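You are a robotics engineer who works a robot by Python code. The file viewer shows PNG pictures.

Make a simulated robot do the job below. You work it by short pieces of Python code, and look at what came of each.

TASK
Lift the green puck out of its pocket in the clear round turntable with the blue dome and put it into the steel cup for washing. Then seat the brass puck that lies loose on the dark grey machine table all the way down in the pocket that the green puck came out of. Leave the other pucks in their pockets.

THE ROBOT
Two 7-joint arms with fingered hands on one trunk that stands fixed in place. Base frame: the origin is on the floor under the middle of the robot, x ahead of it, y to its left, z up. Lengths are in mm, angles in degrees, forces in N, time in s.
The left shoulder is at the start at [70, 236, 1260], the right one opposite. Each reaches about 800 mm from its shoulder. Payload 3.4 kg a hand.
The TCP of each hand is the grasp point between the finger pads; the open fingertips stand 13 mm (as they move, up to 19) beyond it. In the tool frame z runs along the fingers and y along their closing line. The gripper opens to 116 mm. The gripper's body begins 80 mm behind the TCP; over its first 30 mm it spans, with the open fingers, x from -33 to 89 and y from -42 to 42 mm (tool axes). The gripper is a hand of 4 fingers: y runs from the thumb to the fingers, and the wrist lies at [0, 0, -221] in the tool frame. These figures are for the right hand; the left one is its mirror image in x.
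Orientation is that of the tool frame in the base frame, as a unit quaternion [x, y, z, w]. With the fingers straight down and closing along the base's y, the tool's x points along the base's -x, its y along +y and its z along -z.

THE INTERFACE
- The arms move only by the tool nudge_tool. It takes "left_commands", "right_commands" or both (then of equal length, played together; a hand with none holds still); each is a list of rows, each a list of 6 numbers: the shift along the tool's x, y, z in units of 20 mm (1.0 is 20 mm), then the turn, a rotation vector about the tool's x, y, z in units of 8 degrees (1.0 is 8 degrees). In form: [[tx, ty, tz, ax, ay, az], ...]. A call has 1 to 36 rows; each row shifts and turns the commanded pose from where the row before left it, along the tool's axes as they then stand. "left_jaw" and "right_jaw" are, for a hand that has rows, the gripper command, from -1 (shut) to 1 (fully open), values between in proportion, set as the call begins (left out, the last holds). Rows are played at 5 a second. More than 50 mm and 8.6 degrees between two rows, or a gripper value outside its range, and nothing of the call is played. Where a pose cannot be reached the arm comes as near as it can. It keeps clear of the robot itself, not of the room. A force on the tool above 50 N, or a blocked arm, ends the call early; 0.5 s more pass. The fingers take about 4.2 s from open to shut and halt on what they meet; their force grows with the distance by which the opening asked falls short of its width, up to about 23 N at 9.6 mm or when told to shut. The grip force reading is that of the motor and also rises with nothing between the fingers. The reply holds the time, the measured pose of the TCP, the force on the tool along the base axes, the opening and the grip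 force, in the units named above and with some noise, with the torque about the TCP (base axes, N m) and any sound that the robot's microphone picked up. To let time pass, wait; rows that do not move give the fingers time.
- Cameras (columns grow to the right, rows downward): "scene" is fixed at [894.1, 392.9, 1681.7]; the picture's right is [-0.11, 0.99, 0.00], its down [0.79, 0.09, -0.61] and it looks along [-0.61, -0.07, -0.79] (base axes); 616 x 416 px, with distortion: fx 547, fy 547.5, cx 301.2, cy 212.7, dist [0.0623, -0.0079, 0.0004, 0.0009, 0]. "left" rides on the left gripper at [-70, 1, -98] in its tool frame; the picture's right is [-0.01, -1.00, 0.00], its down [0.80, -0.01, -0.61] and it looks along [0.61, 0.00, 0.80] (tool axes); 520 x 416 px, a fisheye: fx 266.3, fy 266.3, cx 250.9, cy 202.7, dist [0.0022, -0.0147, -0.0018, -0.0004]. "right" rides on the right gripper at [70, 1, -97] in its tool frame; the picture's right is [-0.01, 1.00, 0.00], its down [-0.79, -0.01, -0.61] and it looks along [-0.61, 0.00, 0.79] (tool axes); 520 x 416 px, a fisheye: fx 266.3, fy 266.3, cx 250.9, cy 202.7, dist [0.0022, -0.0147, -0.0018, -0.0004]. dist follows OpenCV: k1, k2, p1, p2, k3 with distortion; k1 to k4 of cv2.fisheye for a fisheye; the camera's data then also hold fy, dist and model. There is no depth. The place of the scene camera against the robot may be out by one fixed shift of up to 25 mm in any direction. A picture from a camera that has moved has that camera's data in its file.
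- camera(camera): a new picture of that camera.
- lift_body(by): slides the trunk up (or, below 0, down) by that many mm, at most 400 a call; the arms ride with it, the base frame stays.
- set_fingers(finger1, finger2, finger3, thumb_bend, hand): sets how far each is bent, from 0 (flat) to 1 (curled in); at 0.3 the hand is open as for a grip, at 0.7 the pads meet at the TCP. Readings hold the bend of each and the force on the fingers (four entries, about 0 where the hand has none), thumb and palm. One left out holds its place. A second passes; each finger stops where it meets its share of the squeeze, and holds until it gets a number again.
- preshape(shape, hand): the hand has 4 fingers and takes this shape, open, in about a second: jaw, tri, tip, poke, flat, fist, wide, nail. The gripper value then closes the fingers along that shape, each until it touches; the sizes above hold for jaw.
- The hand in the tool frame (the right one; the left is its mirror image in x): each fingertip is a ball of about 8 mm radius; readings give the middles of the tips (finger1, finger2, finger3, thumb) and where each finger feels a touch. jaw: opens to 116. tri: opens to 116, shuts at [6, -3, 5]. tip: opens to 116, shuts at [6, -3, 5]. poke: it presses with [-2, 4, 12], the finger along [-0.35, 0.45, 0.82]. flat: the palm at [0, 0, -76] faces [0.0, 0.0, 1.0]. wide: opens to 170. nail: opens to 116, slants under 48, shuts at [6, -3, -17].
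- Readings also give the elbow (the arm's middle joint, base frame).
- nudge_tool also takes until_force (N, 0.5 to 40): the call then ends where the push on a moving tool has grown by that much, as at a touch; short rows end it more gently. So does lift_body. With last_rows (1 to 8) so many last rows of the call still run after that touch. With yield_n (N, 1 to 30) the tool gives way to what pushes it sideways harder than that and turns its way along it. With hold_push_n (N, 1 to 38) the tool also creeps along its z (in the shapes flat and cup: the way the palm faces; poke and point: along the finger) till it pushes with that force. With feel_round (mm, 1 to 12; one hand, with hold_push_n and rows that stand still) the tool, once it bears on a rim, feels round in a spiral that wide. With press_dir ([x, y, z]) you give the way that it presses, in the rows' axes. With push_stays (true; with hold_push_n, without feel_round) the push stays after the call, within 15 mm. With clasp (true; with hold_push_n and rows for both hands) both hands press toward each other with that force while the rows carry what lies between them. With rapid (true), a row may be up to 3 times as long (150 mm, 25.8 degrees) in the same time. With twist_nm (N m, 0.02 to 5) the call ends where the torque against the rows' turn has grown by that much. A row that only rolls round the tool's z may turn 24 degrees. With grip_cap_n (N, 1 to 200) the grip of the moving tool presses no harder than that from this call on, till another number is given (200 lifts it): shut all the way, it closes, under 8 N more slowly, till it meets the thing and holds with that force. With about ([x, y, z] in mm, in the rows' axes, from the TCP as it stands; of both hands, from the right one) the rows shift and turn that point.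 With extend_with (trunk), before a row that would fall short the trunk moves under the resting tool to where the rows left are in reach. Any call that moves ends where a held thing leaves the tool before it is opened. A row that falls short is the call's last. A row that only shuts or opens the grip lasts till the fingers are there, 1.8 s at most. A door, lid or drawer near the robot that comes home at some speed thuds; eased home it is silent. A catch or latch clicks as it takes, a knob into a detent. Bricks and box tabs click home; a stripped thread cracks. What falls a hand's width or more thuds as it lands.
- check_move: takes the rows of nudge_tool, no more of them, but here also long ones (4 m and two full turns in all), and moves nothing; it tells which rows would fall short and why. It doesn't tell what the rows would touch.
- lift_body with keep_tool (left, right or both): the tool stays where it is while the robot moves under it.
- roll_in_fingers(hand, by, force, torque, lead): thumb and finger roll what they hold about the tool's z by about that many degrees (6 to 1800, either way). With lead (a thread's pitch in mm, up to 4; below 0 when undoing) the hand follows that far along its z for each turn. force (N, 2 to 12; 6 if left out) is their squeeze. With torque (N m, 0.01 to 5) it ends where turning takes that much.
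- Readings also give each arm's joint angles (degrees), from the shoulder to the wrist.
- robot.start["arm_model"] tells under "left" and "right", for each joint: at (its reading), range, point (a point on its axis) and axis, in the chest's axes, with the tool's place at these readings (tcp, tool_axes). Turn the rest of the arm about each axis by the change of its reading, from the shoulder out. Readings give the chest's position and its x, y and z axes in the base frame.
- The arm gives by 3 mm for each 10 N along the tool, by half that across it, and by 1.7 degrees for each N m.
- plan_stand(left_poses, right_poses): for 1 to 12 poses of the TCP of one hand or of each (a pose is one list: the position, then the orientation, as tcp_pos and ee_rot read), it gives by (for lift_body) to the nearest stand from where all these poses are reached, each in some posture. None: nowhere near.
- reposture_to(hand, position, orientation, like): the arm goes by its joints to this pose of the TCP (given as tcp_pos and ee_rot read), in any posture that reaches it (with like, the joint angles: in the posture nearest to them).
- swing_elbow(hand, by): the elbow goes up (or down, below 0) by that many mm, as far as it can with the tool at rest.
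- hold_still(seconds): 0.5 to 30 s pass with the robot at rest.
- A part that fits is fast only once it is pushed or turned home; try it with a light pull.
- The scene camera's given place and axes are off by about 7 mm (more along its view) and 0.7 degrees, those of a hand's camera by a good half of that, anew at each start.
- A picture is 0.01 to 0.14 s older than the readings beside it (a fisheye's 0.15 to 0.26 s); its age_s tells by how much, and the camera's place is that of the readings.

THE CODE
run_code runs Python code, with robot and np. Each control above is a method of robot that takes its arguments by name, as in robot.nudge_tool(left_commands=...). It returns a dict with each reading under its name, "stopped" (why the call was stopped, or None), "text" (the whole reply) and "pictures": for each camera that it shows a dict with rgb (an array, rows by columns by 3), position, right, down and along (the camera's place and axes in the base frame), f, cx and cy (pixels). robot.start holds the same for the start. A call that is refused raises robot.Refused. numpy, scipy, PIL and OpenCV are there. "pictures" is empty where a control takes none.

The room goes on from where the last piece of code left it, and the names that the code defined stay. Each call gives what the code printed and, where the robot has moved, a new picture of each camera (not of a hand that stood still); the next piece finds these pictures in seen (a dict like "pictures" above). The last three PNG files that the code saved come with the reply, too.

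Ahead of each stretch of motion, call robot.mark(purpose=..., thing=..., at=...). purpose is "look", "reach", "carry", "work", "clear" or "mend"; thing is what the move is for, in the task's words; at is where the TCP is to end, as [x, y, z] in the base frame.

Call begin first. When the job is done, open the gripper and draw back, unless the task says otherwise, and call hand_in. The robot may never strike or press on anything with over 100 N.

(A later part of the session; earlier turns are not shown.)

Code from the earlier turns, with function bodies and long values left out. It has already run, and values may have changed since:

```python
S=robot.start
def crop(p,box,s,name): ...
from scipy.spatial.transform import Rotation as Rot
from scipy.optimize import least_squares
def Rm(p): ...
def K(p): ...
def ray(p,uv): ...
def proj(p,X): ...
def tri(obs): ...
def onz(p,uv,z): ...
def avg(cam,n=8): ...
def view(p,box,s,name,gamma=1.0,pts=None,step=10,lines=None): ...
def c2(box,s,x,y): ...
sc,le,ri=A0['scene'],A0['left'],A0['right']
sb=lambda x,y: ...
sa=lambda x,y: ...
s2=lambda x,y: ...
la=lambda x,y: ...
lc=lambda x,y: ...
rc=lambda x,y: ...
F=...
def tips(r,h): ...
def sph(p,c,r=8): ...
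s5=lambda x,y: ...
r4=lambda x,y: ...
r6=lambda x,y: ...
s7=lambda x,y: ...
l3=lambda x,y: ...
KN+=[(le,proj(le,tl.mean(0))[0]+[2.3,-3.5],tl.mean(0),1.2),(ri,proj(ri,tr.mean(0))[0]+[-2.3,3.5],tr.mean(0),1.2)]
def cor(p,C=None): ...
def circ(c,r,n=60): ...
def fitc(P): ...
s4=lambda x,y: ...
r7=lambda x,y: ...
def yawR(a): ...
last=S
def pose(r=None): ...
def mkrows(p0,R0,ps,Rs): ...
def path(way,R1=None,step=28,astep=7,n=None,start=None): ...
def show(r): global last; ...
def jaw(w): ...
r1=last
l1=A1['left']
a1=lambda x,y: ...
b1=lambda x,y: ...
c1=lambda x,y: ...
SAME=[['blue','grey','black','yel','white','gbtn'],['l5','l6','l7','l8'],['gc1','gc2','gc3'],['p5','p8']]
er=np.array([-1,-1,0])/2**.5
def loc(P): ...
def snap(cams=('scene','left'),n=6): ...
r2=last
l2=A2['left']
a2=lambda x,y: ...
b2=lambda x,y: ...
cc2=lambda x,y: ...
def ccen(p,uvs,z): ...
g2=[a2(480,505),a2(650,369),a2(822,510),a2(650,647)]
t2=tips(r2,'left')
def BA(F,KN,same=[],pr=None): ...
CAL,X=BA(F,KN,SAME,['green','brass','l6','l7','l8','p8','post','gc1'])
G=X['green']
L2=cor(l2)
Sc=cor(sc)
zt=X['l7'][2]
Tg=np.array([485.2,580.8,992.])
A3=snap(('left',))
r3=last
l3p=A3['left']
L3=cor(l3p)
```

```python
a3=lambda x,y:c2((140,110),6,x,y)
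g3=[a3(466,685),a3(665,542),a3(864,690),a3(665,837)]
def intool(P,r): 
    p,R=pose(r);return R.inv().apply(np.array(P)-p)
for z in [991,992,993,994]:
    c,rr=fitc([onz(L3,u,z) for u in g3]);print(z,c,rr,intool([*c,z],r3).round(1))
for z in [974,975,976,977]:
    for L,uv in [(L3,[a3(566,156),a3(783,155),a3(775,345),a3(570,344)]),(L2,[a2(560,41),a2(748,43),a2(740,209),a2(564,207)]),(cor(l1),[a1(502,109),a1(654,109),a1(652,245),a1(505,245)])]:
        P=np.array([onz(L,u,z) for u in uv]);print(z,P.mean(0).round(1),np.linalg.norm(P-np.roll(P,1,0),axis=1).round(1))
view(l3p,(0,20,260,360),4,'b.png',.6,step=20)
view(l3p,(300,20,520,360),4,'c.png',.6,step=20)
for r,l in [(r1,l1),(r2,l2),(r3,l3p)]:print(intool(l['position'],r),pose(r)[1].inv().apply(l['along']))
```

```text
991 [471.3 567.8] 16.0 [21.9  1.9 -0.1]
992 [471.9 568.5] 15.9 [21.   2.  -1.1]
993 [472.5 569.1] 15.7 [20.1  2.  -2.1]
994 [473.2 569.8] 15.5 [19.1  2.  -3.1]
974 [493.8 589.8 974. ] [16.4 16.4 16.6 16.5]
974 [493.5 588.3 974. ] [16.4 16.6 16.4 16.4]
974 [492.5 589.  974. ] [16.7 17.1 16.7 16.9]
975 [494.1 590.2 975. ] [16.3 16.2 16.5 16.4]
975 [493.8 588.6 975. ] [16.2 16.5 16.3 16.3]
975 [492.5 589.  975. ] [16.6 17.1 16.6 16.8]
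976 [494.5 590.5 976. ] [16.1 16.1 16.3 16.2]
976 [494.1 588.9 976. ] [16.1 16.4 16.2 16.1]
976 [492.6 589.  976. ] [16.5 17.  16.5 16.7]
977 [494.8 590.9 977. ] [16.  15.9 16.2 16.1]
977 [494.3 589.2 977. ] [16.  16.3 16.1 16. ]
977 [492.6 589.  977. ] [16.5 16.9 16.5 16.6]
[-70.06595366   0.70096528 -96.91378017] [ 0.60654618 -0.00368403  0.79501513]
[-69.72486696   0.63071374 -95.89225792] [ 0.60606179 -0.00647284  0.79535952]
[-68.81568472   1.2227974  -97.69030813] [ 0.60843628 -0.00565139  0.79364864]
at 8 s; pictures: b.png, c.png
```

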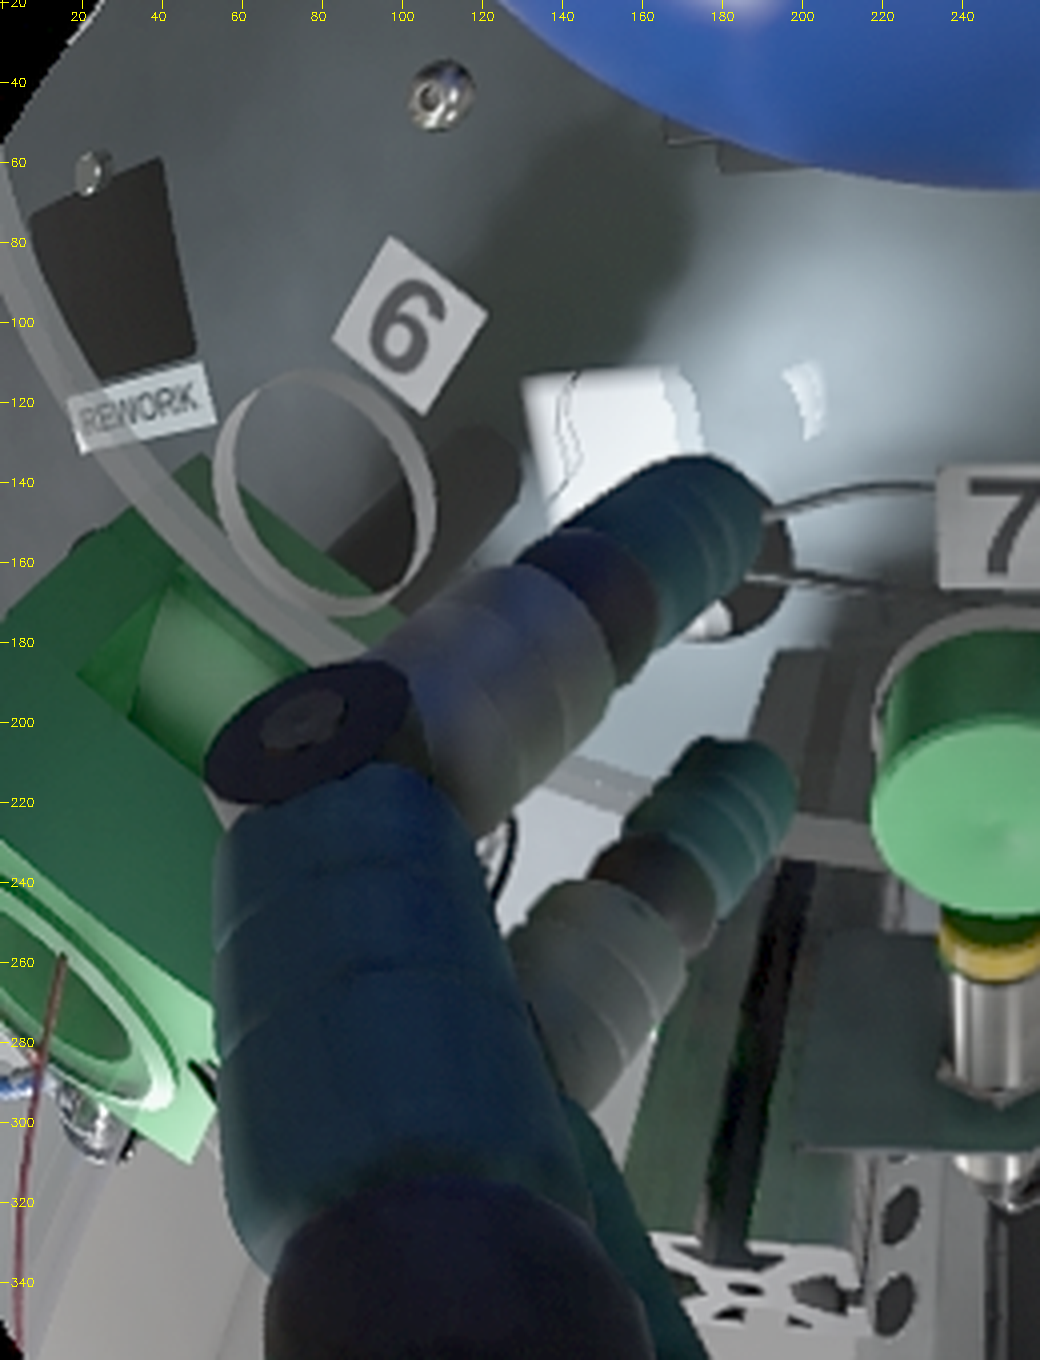

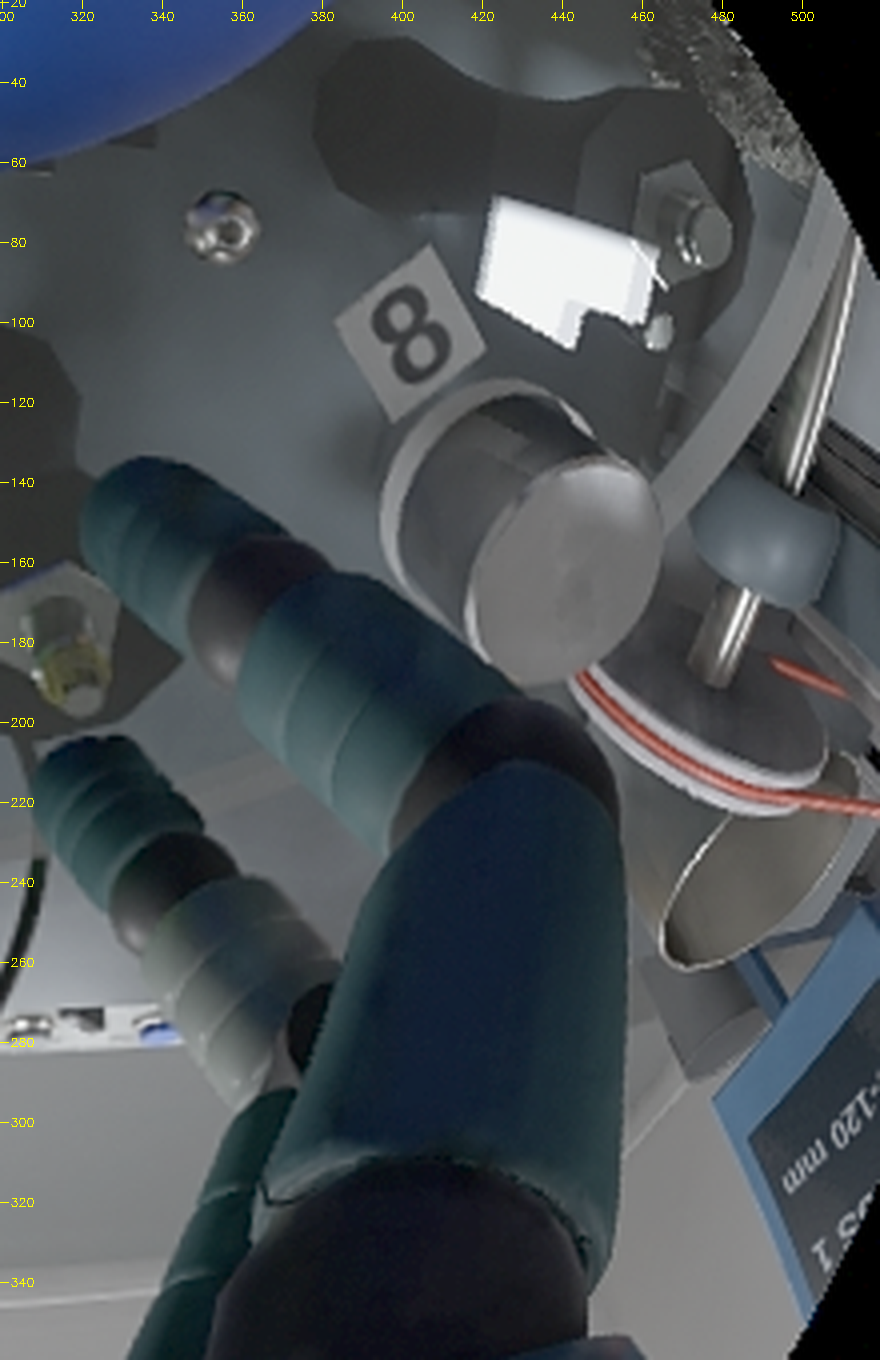

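```python
show(robot.set_fingers(finger2=0.7,finger3=0.7,hand='left'))
A4=snap(('left',));r4=last;l4=A4['left']
view(l4,(140,110,370,280),6,'a.png',.6)
```

```text
stopped None
clock: 9.5
left_tcp_pos: [488.1, 582.0, 991.2]
left_ee_rot: [-0.386, 0.922, 0.002, 0.001]
left_force: [-0.2, -0.6, 0.9]
left_mean force: [0.17, 0.17, -0.03]
left_wrist_torque: [0.02, 0.02, 0.01]
left_width: 54.1
left_gripper_force: 4.4
left_shape: fingers
left_bend: [0.52, 0.59, 0.61, 0.51]
left_finger forces: [0.1, 5.1, 5.1, 0.0, 0.0, 0.1]
left_fingertips: [[-18.4, 34.1, 5.7], [18.3, 23.0, 7.4], [18.8, -19.9, 6.8], [-19.0, -34.8, 4.0]]
left_touch: [-, [19.6, 17.4, 6.5], [20.0, -14.8, 6.7], -]
left_joint angles: [-58.4, 126.2, 14.1, 55.2, -43.0, 65.1, -66.7]
left_elbow: [228.3, 452.2, 1324.9]
trunk travel left (down, up): [-766.0, 174.0]
chest position: [3.7, 2.3, 1258.9]
at 10 s; pictures: scene, a.png
```

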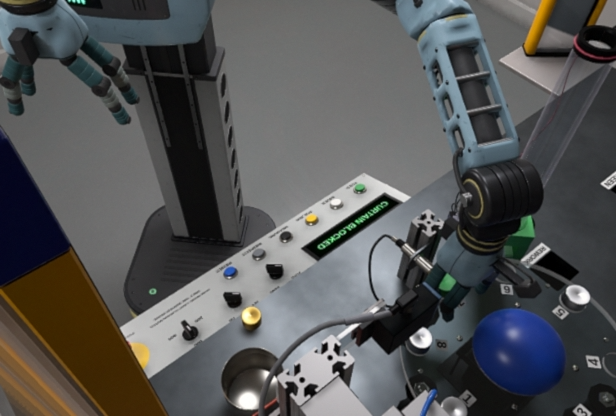

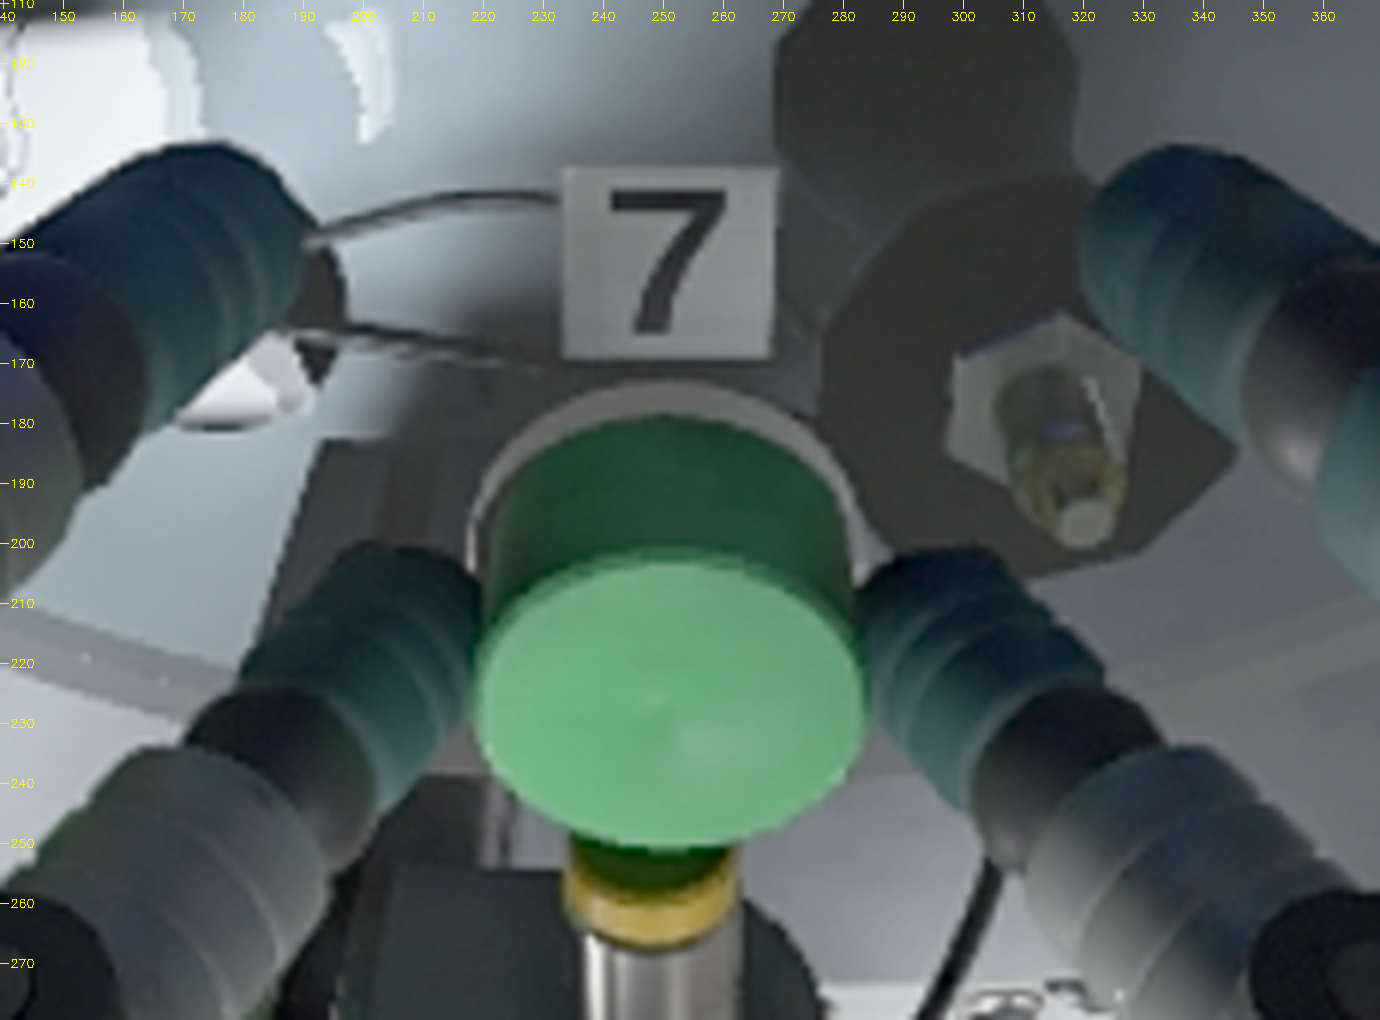

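```python
robot.mark(purpose='carry',thing='green puck',at=[605,312,938])
p0,R0=pose()
rows=mkrows(p0,R0,[p0+[0,0,h] for h in [2,6,12,22,34,46,54]],[R0]*7)
show(robot.nudge_tool(left_commands=rows))
A5=snap();r5=last;l5=A5['left'];L5=cor(l5)
view(l5,(140,60,370,280),6,'a.png',.6)
view(l5,(300,0,520,300),5,'b.png',.6,step=20)
print('pulley hub',tri([(L2,cc2(680,612)),(L3,cc2(718,675))]))
```

```text
stopped None
clock: 11.4
left_tcp_pos: [485.9, 583.1, 1047.0]
left_ee_rot: [-0.386, 0.922, 0.002, 0.001]
left_force: [-0.3, -0.1, -0.1]
left_wrist_torque: [-0.04, 0.02, -0.02]
left_width: 54.1
left_gripper_force: 4.9
left_shape: fingers
left_bend: [0.52, 0.59, 0.61, 0.51]
left_finger forces: [0.0, 5.0, 5.0, 0.1, 0.0, 0.0]
left_fingertips: [[-18.4, 34.1, 5.7], [20.0, 23.5, 7.8], [19.2, -21.2, 7.8], [-19.0, -34.8, 4.0]]
left_touch: [-, [19.2, 17.6, 8.1], [18.5, -15.2, 6.9], -]
left_joint angles: [-49.7, 126.5, 11.8, 55.8, -44.7, 71.5, -66.2]
left_elbow: [216.8, 452.1, 1347.5]
left joints allow a turn about the tool's z of: [110.0, -250.0]
trunk travel left (down, up): [-766.0, 174.0]
chest position: [3.7, 2.3, 1258.8]
pulley hub (array([621.31317873, 390.26410445, 919.67991206]), [array([ 0.2, -0.2]), array([-0.2,  0.2])])
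at 11 s; pictures: scene, left, a.png, b.png
```

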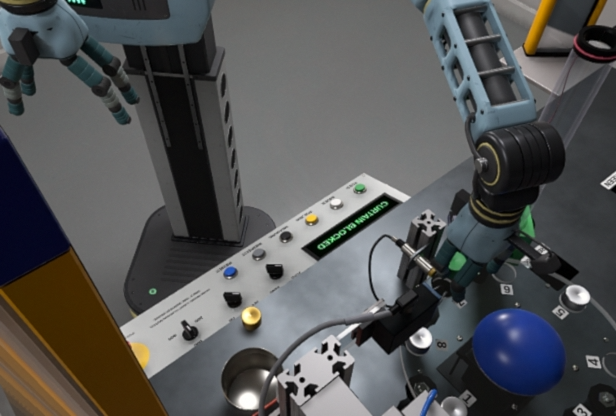

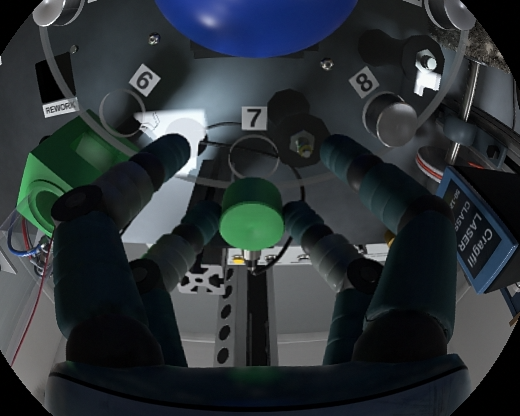

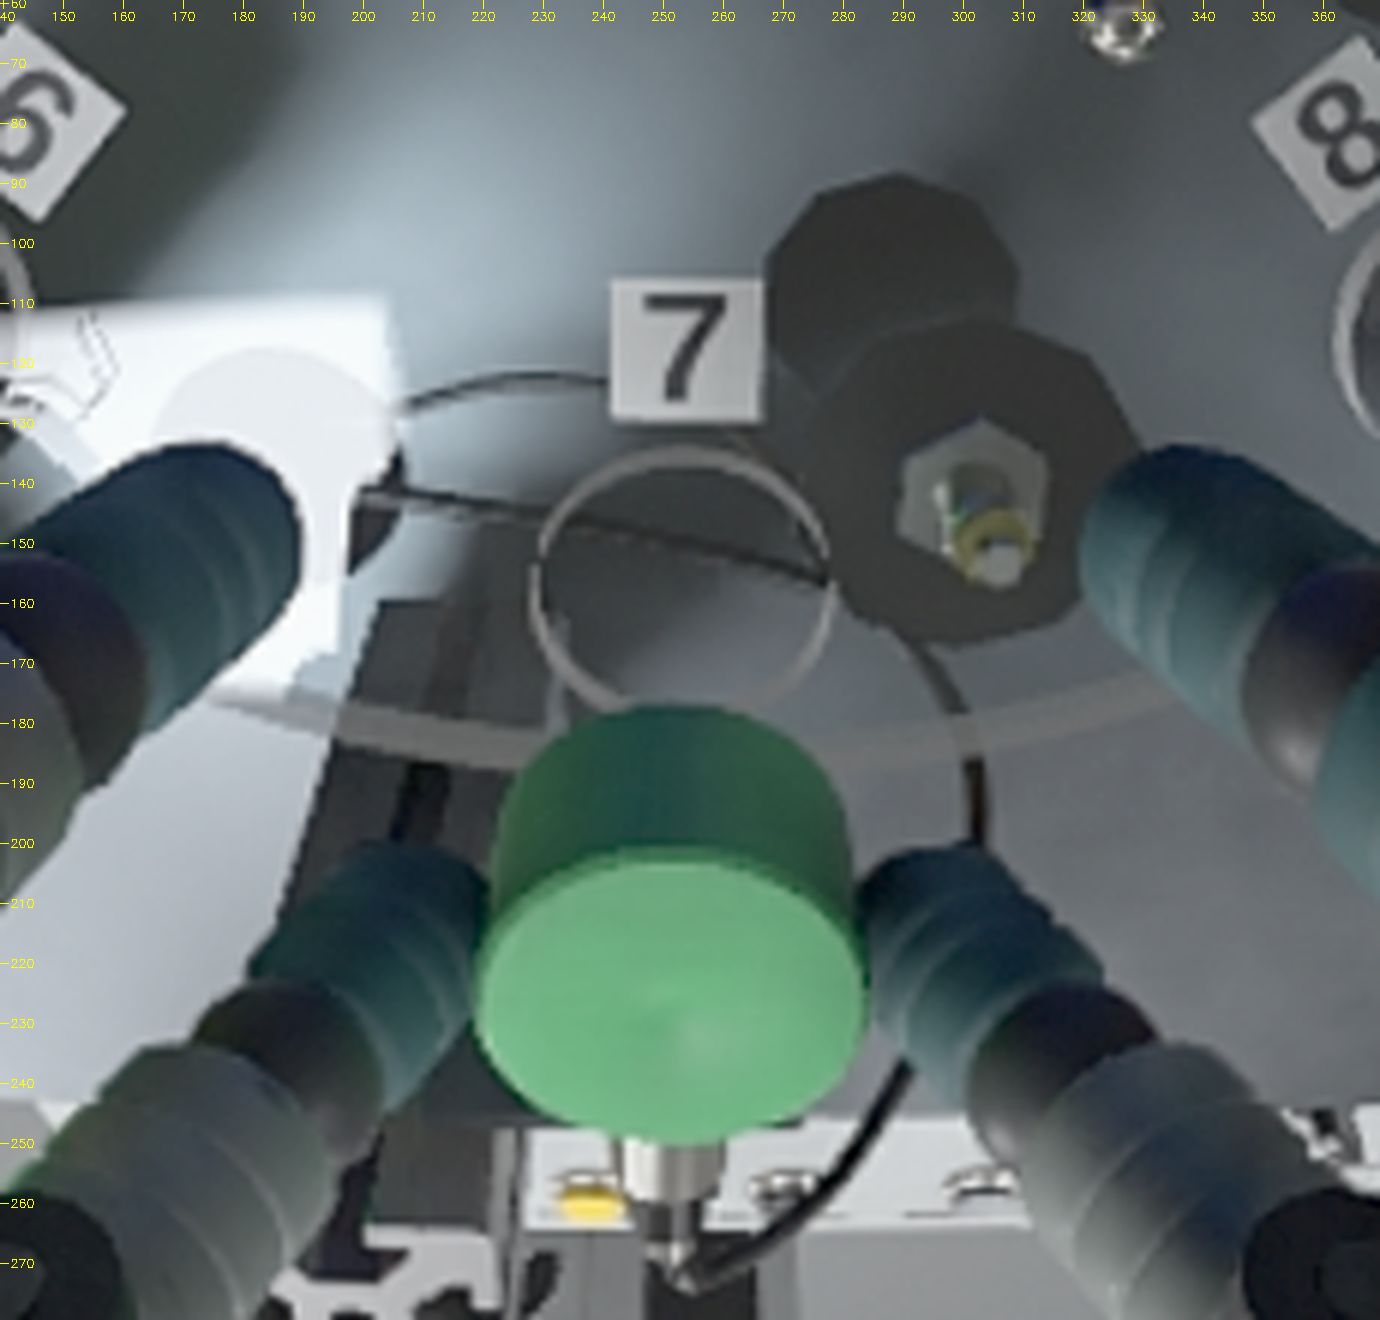

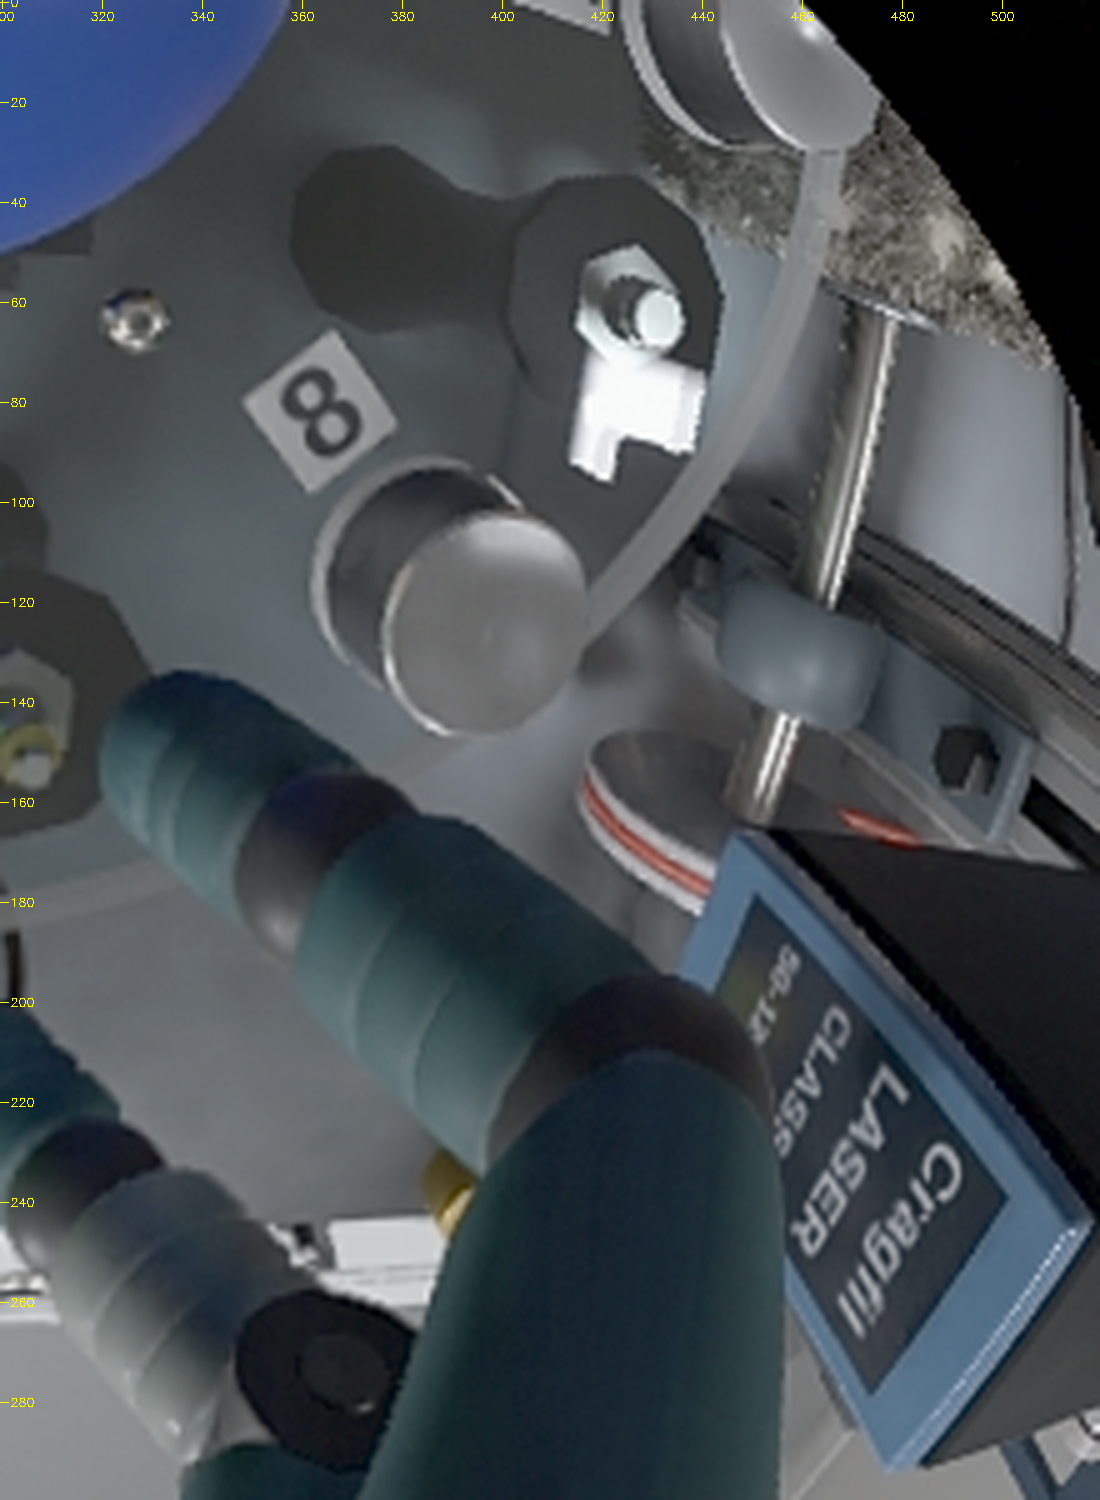

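```python
Ri=cor(ri);L1=cor(l1)
for u in [(975,652),(935,672),(990,665),(900,640),(865,660)]: print('post base',onz(Ri,l3(*u),860).round(0))
def vline(p,u1,u2):
    n=np.cross(ray(p,u1),ray(p,u2));return n/np.linalg.norm(n)
for u in [(0,250),(140,497),(330,828),(0,575),(170,828)]:
    d=ray(Sc,s2(*u));print(u,[ (Sc['position']+d*(x-Sc['position'][0])/d[0]).round(0) for x in (650,700,750)])
def onrad(p,uv,rad):
    d=ray(p,uv);t=(rad-(p['position']-G)@er)/(d@er);return p['position']+t*d
print('belt',[ (onrad(Sc,sa(*u),25).round(0)) for u in [(470,872),(580,802)]])
print('belt',[ (onrad(L3,cc2(*u),25).round(0)) for u in [(580,680),(760,795),(878,808)]])
print('bracket',[ (onrad(Sc,s5(*u),0).round(0)) for u in [(1135,885),(1355,700)]])
print('cable',[ (onrad(Sc,s5(*u),r).round(0)) for r in (-20,20) for u in [(1000,855),(860,980),(770,1170)]])
print('cable',[ (onrad(Ri,r7(*u),r).round(0)) for r in (-20,0,20) for u in [(210,750)]])
for z in [930,935]:
    print('cup',z,fitc([onz(Sc,sa(*u),z) for u in [(307,700),(465,538),(350,590),(580,580),(440,852),(340,800)]]),fitc([onz(L1,c1(*u),z) for u in [(829,1130),(925,1255),(1138,1000),(1010,872),(870,1000),(1100,1140)]]))
view(ri,(260,140,460,380),5,'a.png',.5,step=20)
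```

```text
post base [733. 234. 860.]
post base [753. 204. 860.]
post base [747. 249. 860.]
post base [720. 173. 860.]
post base [739. 147. 860.]
(0, 250) [array([ 650.,  170., 1422.]), array([ 700.,  216., 1474.]), array([ 750.,  262., 1525.])]
(140, 497) [array([ 650.,  167., 1273.]), array([ 700.,  213., 1354.]), array([ 750.,  260., 1434.])]
(330, 828) [array([650., 165., 820.]), array([700., 212., 990.]), array([ 750.,  259., 1159.])]
(0, 575) [array([ 650.,   64., 1186.]), array([ 700.,  131., 1283.]), array([ 750.,  198., 1381.])]
(170, 828) [array([650.,  25., 777.]), array([700., 100., 955.]), array([ 750.,  174., 1133.])]
belt [array([684., 320., 974.]), array([660., 344., 962.])]
belt [array([583., 421., 916.]), array([607., 397., 959.]), array([645., 359., 967.])]
bracket [array([ 624.,  415., 1093.]), array([ 575.,  464., 1103.])]
cable [array([ 680.,  387., 1217.]), array([ 703.,  364., 1208.]), array([ 720.,  347., 1153.]), array([ 627.,  384., 1108.]), array([ 656.,  355., 1097.]), array([ 676.,  334., 1029.])]
cable [array([ 661.,  406., 1115.]), array([ 647.,  392., 1124.]), array([ 633.,  377., 1133.])]
cup 930 (array([621. , 304.7]), np.float64(44.9)) (array([623.1, 299.5]), np.float64(45.0))
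cup 935 (array([622.8, 305.4]), np.float64(44.6)) (array([620.8, 305. ]), np.float64(44.2))
at 11 s; pictures: a.png
```

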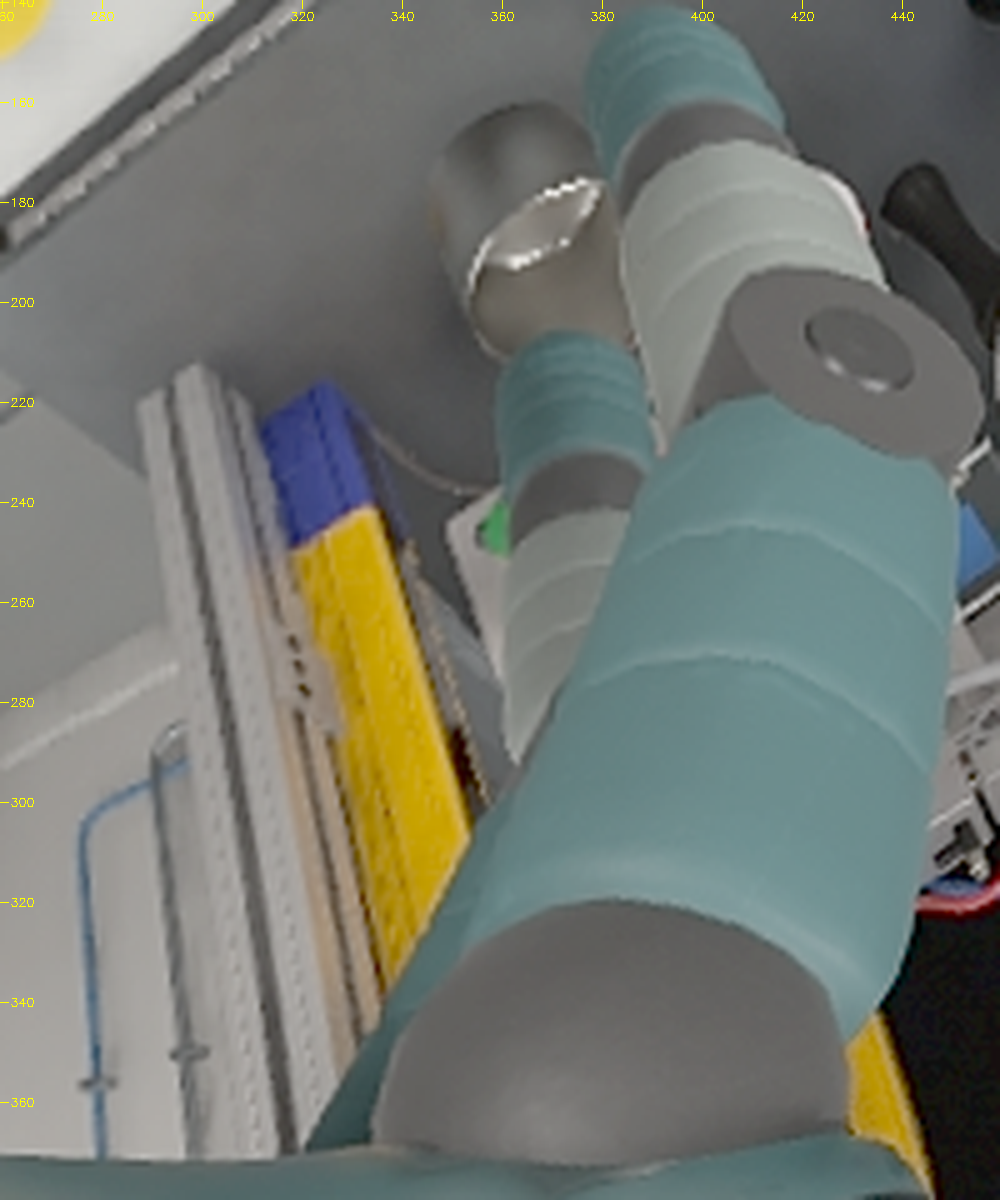

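```python
def toolcam(p):
    q=dict(p);q['position']=np.array([-69.8,.8,-96.9]);q['along']=np.array([.6071,-.0055,.7946]);q['right']=np.array([-.009,-1,0.]);q['down']=np.cross(q['along'],q['right']);return cor(q)
print(pose(r5)[1].inv().apply(l5['right']),pose(r3)[1].inv().apply(l3p['right']),pose(r2)[1].inv().apply(l2['right']),pose(r1)[1].inv().apply(l1['right']),intool(l5['position'],r5),intool(l4['position'],r4))
T5=toolcam(l5)
def onx(p,uv,x):
    d=ray(p,uv);return p['position']+d*(x-p['position'][0])/d[0]
a5=lambda x,y:c2((140,60),6,x,y)
for u in [(360,845),(250,970),(195,1035),(140,1050),(50,1130),(0,1215),(985,850),(1100,970),(1160,1040),(1220,1050),(1310,1140),(1380,1240)]: print(onx(T5,a5(*u),19.3).round(1))
CUP=np.array([622,305.2,935.]);Rc=yawR(208)
Tc=CUP-Rc.apply([19.5,1,0]);print(Tc)
rows=path([[415,495,1078],[470,390,1060],[Tc[0]-20,Tc[1],1005],[Tc[0],Tc[1],978]],Rc,step=32,astep=8)
print(len(rows),np.abs(np.array(rows)).max(0));print(robot.check_move(left_commands=rows)['text'])
```

```text
[-0.00784662 -0.99993602 -0.00179189] [-1.01047231e-02 -9.99990755e-01  5.24180380e-04] [-9.33905115e-03 -9.99964771e-01 -8.82734640e-04] [-0.0102783  -0.99997645  0.00317426] [-69.54890635  -0.73594719 -96.86727005] [-68.92827938   1.03862534 -97.56420225]
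[19.3 29.1 19.9]
[19.3 35.9  2.7]
[19.3 38.9 -5.2]
[19.3 43.1 -7. ]
[ 19.3  48.2 -16. ]
[ 19.3  49.8 -24.7]
[ 19.3 -27.2  19.2]
[ 19.3 -34.4   2.7]
[ 19.3 -37.6  -5.8]
[ 19.3 -42.4  -7.2]
[ 19.3 -47.2 -17.3]
[ 19.3 -49.8 -27.4]
[604.31305038 296.92825212 935.        ]
27 [0.96711867 0.4290039  0.38122998 0.00143957 0.00168165 0.97809606]
left hand would fall short: row 24, 25, 26, 27 (row 24: joint 1, 2 at its end (1 is at the shoulder); short by 12.0 mm and 5.0 degrees; another posture of the arm reaches the last pose; with extend_with the robot looks for a place from which the rows are in reach)
left fingertips at the last pose, as now bent (base frame): [[603.0, 256.0, 973.0], [632.0, 283.0, 970.0], [611.0, 322.0, 971.0], [571.0, 317.0, 974.0]]
at 11 s; pictures: scene
```

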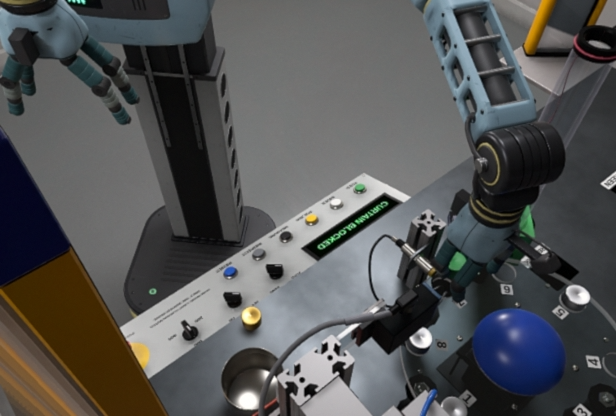

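```python
def chk(ps,Rs):
    p0,R0=pose();print(robot.check_move(left_commands=mkrows(p0,R0,[np.array(p,float) for p in ps],Rs))['text'].split('\n')[0])
rows=path([[415,495,1085],[470,390,1100],[Tc[0],Tc[1],1105]],Rc,step=32,astep=8)
print(robot.check_move(left_commands=rows)['text'])
for dz in [100,130,160]:
  for yb in [208,135,90]:
    Tb=np.array([501.7,278.3,880])-yawR(yb).apply([19.3,0,0])
    print(dz,yb,end=' ')
    chk([[415,495,1085],[470,390,1100],[Tc[0],Tc[1],1105],[Tc[0],Tc[1],925+dz],[Tc[0],Tc[1],970+dz],Tb+[0,0,80+dz],Tb+[0,0,dz]],[yawR(90),yawR(140),Rc,Rc,Rc,yawR(yb),yawR(yb)])
```

```text
left hand would fall short: row 27 (row 27: joint 1, 2 at its end (1 is at the shoulder); short by 7.0 mm and 2.0 degrees; another posture of the arm reaches the last pose; with extend_with the robot looks for a place from which the rows are in reach)
left fingertips at the last pose, as now bent (base frame): [[603.0, 256.0, 1100.0], [631.0, 284.0, 1097.0], [610.0, 322.0, 1098.0], [570.0, 317.0, 1101.0]]
100 208 left hand would fall short: row 3, 4, 5 (row 3: joint 1, 2 at its end (1 is at the shoulder); short by 7.0 mm and 2.0 degrees; another posture of the arm reaches the last pose; with extend_with the robot looks for a place from which the rows are in reach)
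100 135 left hand would fall short: row 3, 4, 5 (row 3: joint 1, 2 at its end (1 is at the shoulder); short by 7.0 mm and 2.0 degrees; another posture of the arm reaches the last pose; with extend_with the robot looks for a place from which the rows are in reach)
100 90 left hand would fall short: row 3, 4, 5 (row 3: joint 1, 2 at its end (1 is at the shoulder); short by 7.0 mm and 2.0 degrees; another posture of the arm reaches the last pose; with extend_with the robot looks for a place from which the rows are in reach)
130 208 left hand would fall short: row 3, 4, 5 (row 3: joint 1, 2 at its end (1 is at the shoulder); short by 7.0 mm and 2.0 degrees; another posture of the arm reaches the last pose; with extend_with the robot looks for a place from which the rows are in reach)
130 135 left hand would fall short: row 3, 4, 5 (row 3: joint 1, 2 at its end (1 is at the shoulder); short by 7.0 mm and 2.0 degrees; another posture of the arm reaches the last pose; with extend_with the robot looks for a place from which the rows are in reach)
130 90 left hand would fall short: row 3, 4, 5 (row 3: joint 1, 2 at its end (1 is at the shoulder); short by 7.0 mm and 2.0 degrees; another posture of the arm reaches the last pose; with extend_with the robot looks for a place from which the rows are in reach)
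160 208 left hand would fall short: row 3, 4, 5 (row 3: joint 1, 2 at its end (1 is at the shoulder); short by 7.0 mm and 2.0 degrees; another posture of the arm reaches the last pose; with extend_with the robot looks for a place from which the rows are in reach)
160 135 left hand would fall short: row 3, 4, 5 (row 3: joint 1, 2 at its end (1 is at the shoulder); short by 7.0 mm and 2.0 degrees; another posture of the arm reaches the last pose; with extend_with the robot looks for a place from which the rows are in reach)
160 90 left hand would fall short: row 3, 4, 5 (row 3: joint 1, 2 at its end (1 is at the shoulder); short by 7.0 mm and 2.0 degrees; another posture of the arm reaches the last pose; with extend_with the robot looks for a place from which the rows are in reach)
at 11 s; pictures: scene
```

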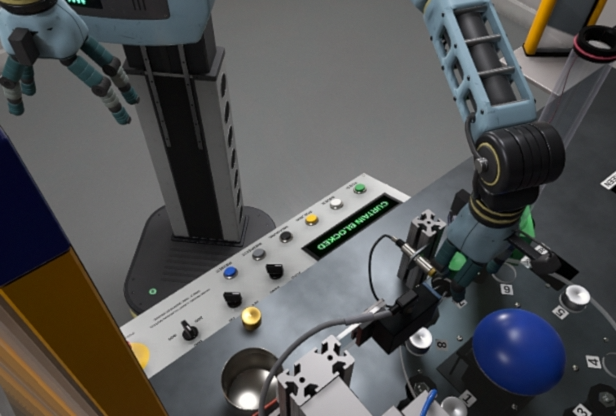

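```python
AM=S['arm_model']['left']
def fk(q,chest=np.array([3.7,2.3,1258.8])):
    p=np.array(AM['tcp'],float);R=Rot.from_matrix(np.array(AM['tool_axes']).T);e=np.array(AM['point'][3],float)
    for i in range(6,-1,-1):
        a=np.array(AM['axis'][i]);a=a/np.linalg.norm(a);Q=Rot.from_rotvec(a*np.radians(q[i]-AM['at'][i]));o=np.array(AM['point'][i])
        p=o+Q.apply(p-o);R=Q*R
        if i<3:e=o+Q.apply(e-o)
    return p+chest,R,e+chest
print(fk(last['left_joint angles'])[0],last['left_tcp_pos'])
lo,hi=np.array(AM['range']).T
def ik(p,R,q0):
    def f(q):
        a,B,_=fk(q);m=np.minimum(q-lo,hi-q)
        return np.r_[a-p,300*(B.inv()*R).as_rotvec(),.02*np.maximum(0,25-m)]
    o=least_squares(f,np.clip(q0,lo+.1,hi-.1),bounds=(lo,hi));return o.x.round(0),round(float(np.linalg.norm(o.fun[:6])),1),fk(o.x)[2].round(0)
def lean(R,az,deg):
    d=np.array([np.cos(np.radians(az)),np.sin(np.radians(az)),0]);return Rot.from_rotvec(np.cross([0,0,1],d)*np.radians(deg))*R
q0=np.array(last['left_joint angles']);q0[6]=130
for dz in [0,60,120]:
    for dg in [8,12,16]:
        R=lean(yawR(208),190,dg);T=np.array([622,305.2,922+dz])-R.apply([19.5,1,7.5])
        print(dz,dg,T.round(0),ik(T,R,q0))
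    for yb in [135]:
        Tb=np.array([501.7,278.3,880+dz])-yawR(yb).apply([19.3,0,0]);print('  brass',ik(Tb,yawR(yb),q0))
    print('  pocket',ik(np.array([486,581,991+dz]),yawR(45),np.array(last['left_joint angles'])))
```

```text
[ 484.20461223  581.82386397 1050.68274416] [485.9, 583.1, 1047.0]
0 8 [603. 297. 927.] (array([-66., 147.,  29.,  79., -60.,  43., 144.]), 33.7, array([ 298.,  373., 1334.]))
0 12 [603. 297. 925.] (array([-66., 147.,  28.,  81., -65.,  39., 149.]), 26.1, array([ 298.,  374., 1333.]))
0 16 [603. 297. 924.] (array([-66., 147.,  28.,  83., -71.,  35., 155.]), 19.5, array([ 297.,  374., 1333.]))
  brass (array([-66., 147.,  22.,  92., -59.,  39.,  76.]), 5.4, array([ 297.,  376., 1331.]))
  pocket (array([-60., 128.,  11.,  53., -38.,  64., -69.]), 0.0, array([ 235.,  448., 1323.]))
60 8 [603. 297. 987.] (array([-66., 147.,  37.,  73., -60.,  54., 142.]), 7.9, array([ 298.,  371., 1336.]))
60 12 [603. 297. 985.] (array([-66., 146.,  37.,  75., -65.,  51., 146.]), 0.0, array([ 297.,  373., 1336.]))
60 16 [603. 297. 984.] (array([-64., 145.,  36.,  80., -71.,  47., 152.]), 0.0, array([ 291.,  380., 1340.]))
  brass (array([-61., 138.,  31.,  95., -67.,  52.,  79.]), 0.0, array([ 270.,  407., 1341.]))
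  pocket (array([-51., 126.,  14.,  54., -45.,  73., -67.]), 0.0, array([ 219.,  453., 1343.]))
120 8 [ 603.  297. 1047.] (array([-63., 146.,  42.,  70., -61.,  64., 141.]), 0.0, array([ 292.,  373., 1350.]))
120 12 [ 603.  297. 1045.] (array([-61., 144.,  41.,  76., -66.,  60., 145.]), 0.0, array([ 283.,  383., 1355.]))
120 16 [ 603.  297. 1044.] (array([-59., 142.,  40.,  82., -71.,  55., 150.]), 0.0, array([ 276.,  390., 1360.]))
  brass (array([-54., 134.,  34.,  98., -66.,  61.,  79.]), 0.0, array([ 249.,  420., 1360.]))
  pocket (array([-46., 125.,  20.,  52., -52.,  82., -66.]), 0.0, array([ 210.,  453., 1355.]))
at 11 s; pictures: none, as the robot has not moved
```

```python
Rc=lean(yawR(205),195,12);Tc=np.array([622,305.2,924])-Rc.apply([19.5,1,7.5]);print(Tc)
rows=path([[415,495,1085],[470,390,1100],[Tc[0]-4,Tc[1],1100]],Rc,step=32,astep=8)
t=robot.check_move(left_commands=rows)['text'];print(t)
if t.startswith('every'):
    robot.mark(purpose='carry',thing='green puck',at=Tc.round(0).tolist())
    r=show(robot.nudge_tool(left_commands=rows))
    A6=snap();r6=last;l6=A6['left'];L6=cor(l6)
    view(l6,(0,0,520,416),3,'a.png',.6,step=20,lines=[proj(L6,circ(CUP,44.5)),proj(L6,circ(X['brass'],16))])
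```

```text
[602.80718956 297.57126042 927.30731914]
every row is in reach
left fingertips at the last pose, as now bent (base frame): [[596.0, 257.0, 1093.0], [626.0, 283.0, 1097.0], [607.0, 323.0, 1097.0], [567.0, 320.0, 1091.0]]
stopped None
clock: 17.1
left_tcp_pos: [597.6, 295.0, 1102.2]
left_ee_rot: [0.971, 0.214, 0.104, -0.001]
left_force: [0.1, 0.2, -0.8]
left_wrist_torque: [0.03, 0.01, 0.05]
left_width: 54.1
left_gripper_force: 5.0
left_shape: fingers
left_bend: [0.52, 0.59, 0.61, 0.51]
left_finger forces: [0.0, 5.0, 5.0, 0.1, 0.0, 0.1]
left_fingertips: [[-18.4, 34.1, 5.7], [20.0, 23.5, 7.8], [19.2, -21.2, 7.8], [-19.0, -34.8, 4.0]]
left_touch: [-, [19.1, 17.5, 8.0], [18.8, -14.6, 6.4], -]
left_joint angles: [-52.9, 143.9, 40.8, 77.7, -62.8, 65.4, 141.3]
left_elbow: [269.4, 381.9, 1383.2]
left joints allow a turn about the tool's z of: [310.0, -30.0]
trunk travel left (down, up): [-766.0, 174.0]
chest position: [4.3, 2.0, 1258.8]
at 17 s; pictures: scene, left, a.png
```

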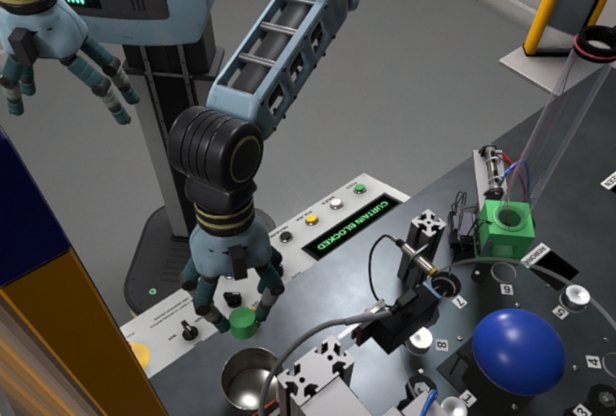

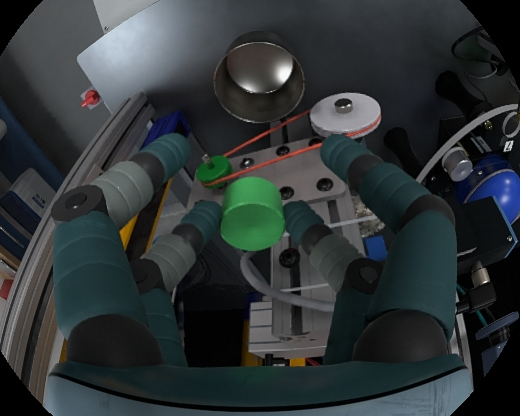

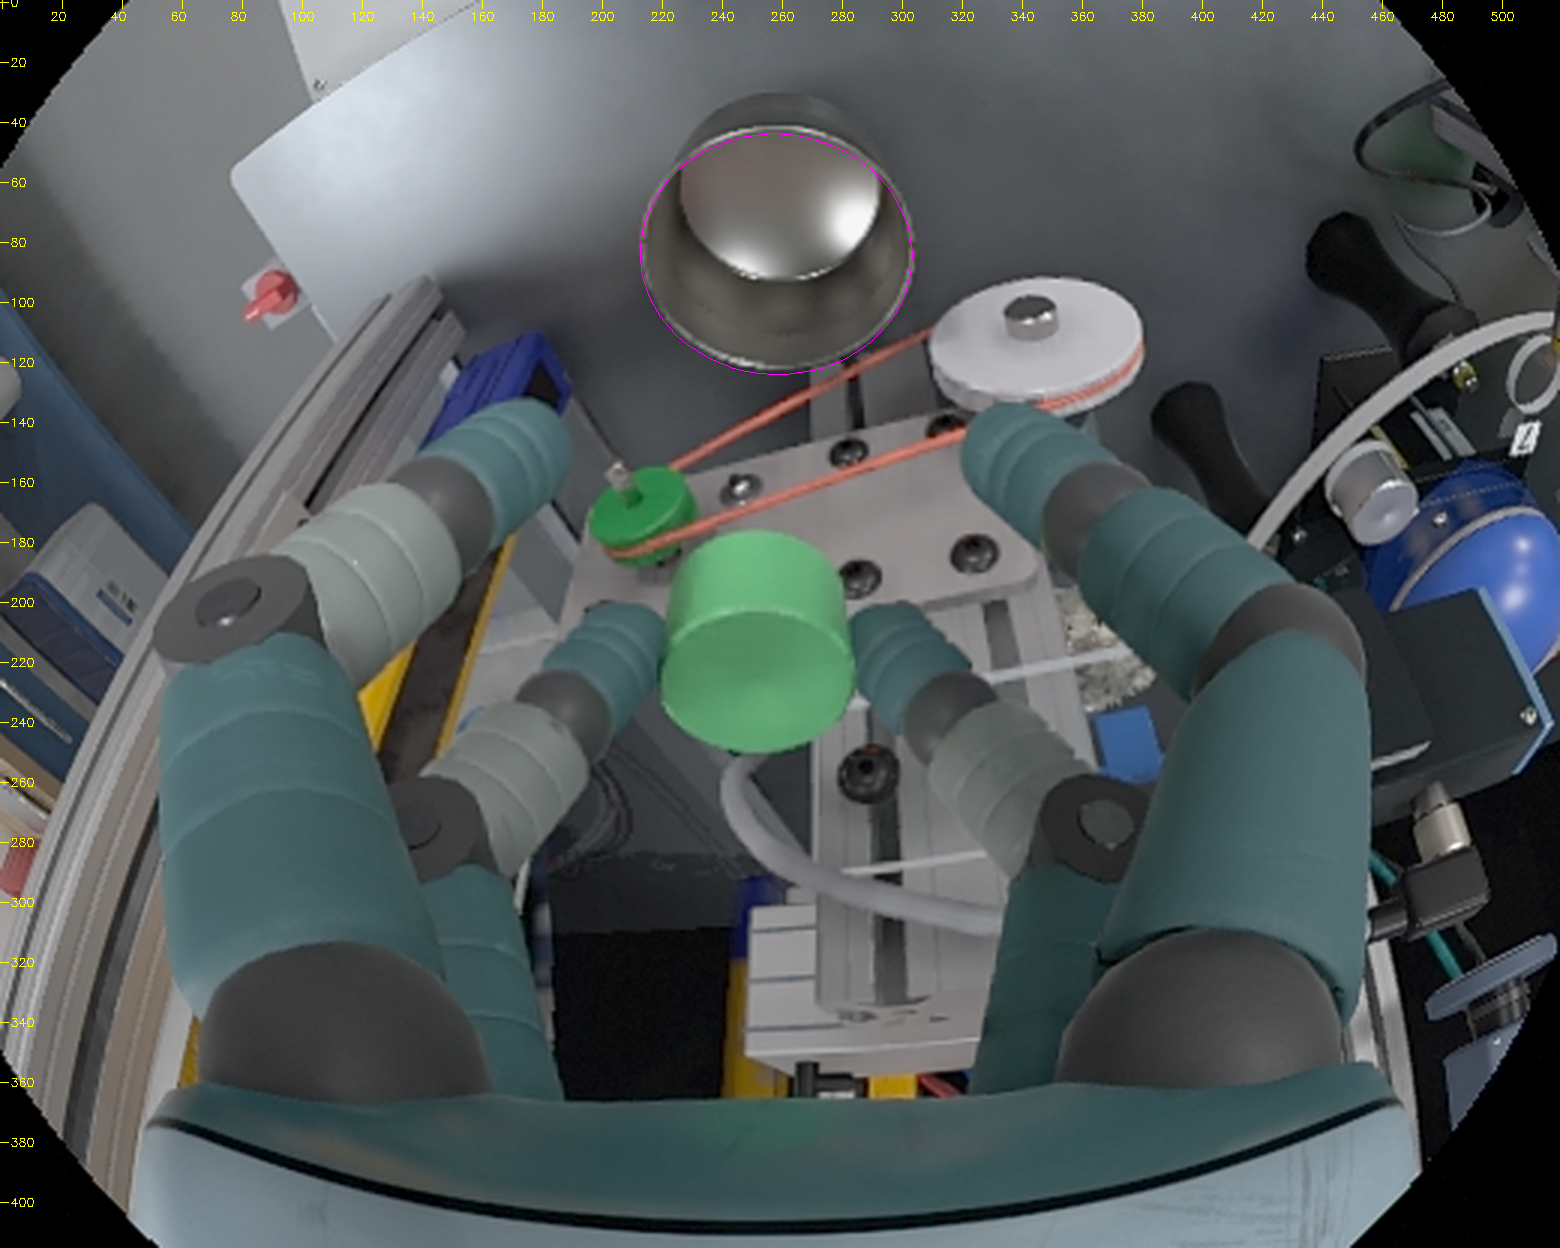

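```python
r=show(robot.lift_body(by=-120))
A7=snap();r7_=last;l7=A7['left'];L7=cor(l7)
p,R=pose();print('puck',p+R.apply([19.5,1,7.5]))
view(l7,(0,0,520,416),3,'a.png',.6,step=20,lines=[proj(L7,circ(CUP,44.5))])
```

```text
stopped None
clock: 19.1
left_tcp_pos: [598.2, 295.5, 980.4]
left_ee_rot: [0.971, 0.213, 0.104, 0.001]
left_force: [0.9, 0.2, -1.3]
left_wrist_torque: [0.0, 0.02, -0.04]
left_width: 54.1
left_gripper_force: 5.1
left_shape: fingers
left_bend: [0.52, 0.59, 0.61, 0.51]
left_finger forces: [0.0, 5.0, 4.9, 0.0, 0.1, 0.0]
left_fingertips: [[-18.4, 34.1, 5.7], [20.0, 23.5, 7.8], [19.2, -21.2, 7.8], [-19.0, -34.8, 4.0]]
left_touch: [-, [19.3, 18.2, 7.8], [18.9, -14.8, 5.9], -]
left_joint angles: [-52.9, 143.8, 40.8, 77.7, -62.9, 65.4, 141.3]
left_elbow: [266.0, 382.5, 1264.7]
trunk travel left (down, up): [-646.0, 294.0]
chest position: [2.4, 1.4, 1139.5]
puck [617.43992495 302.98686572 977.04260075]
at 19 s; pictures: scene, right, left, a.png
```

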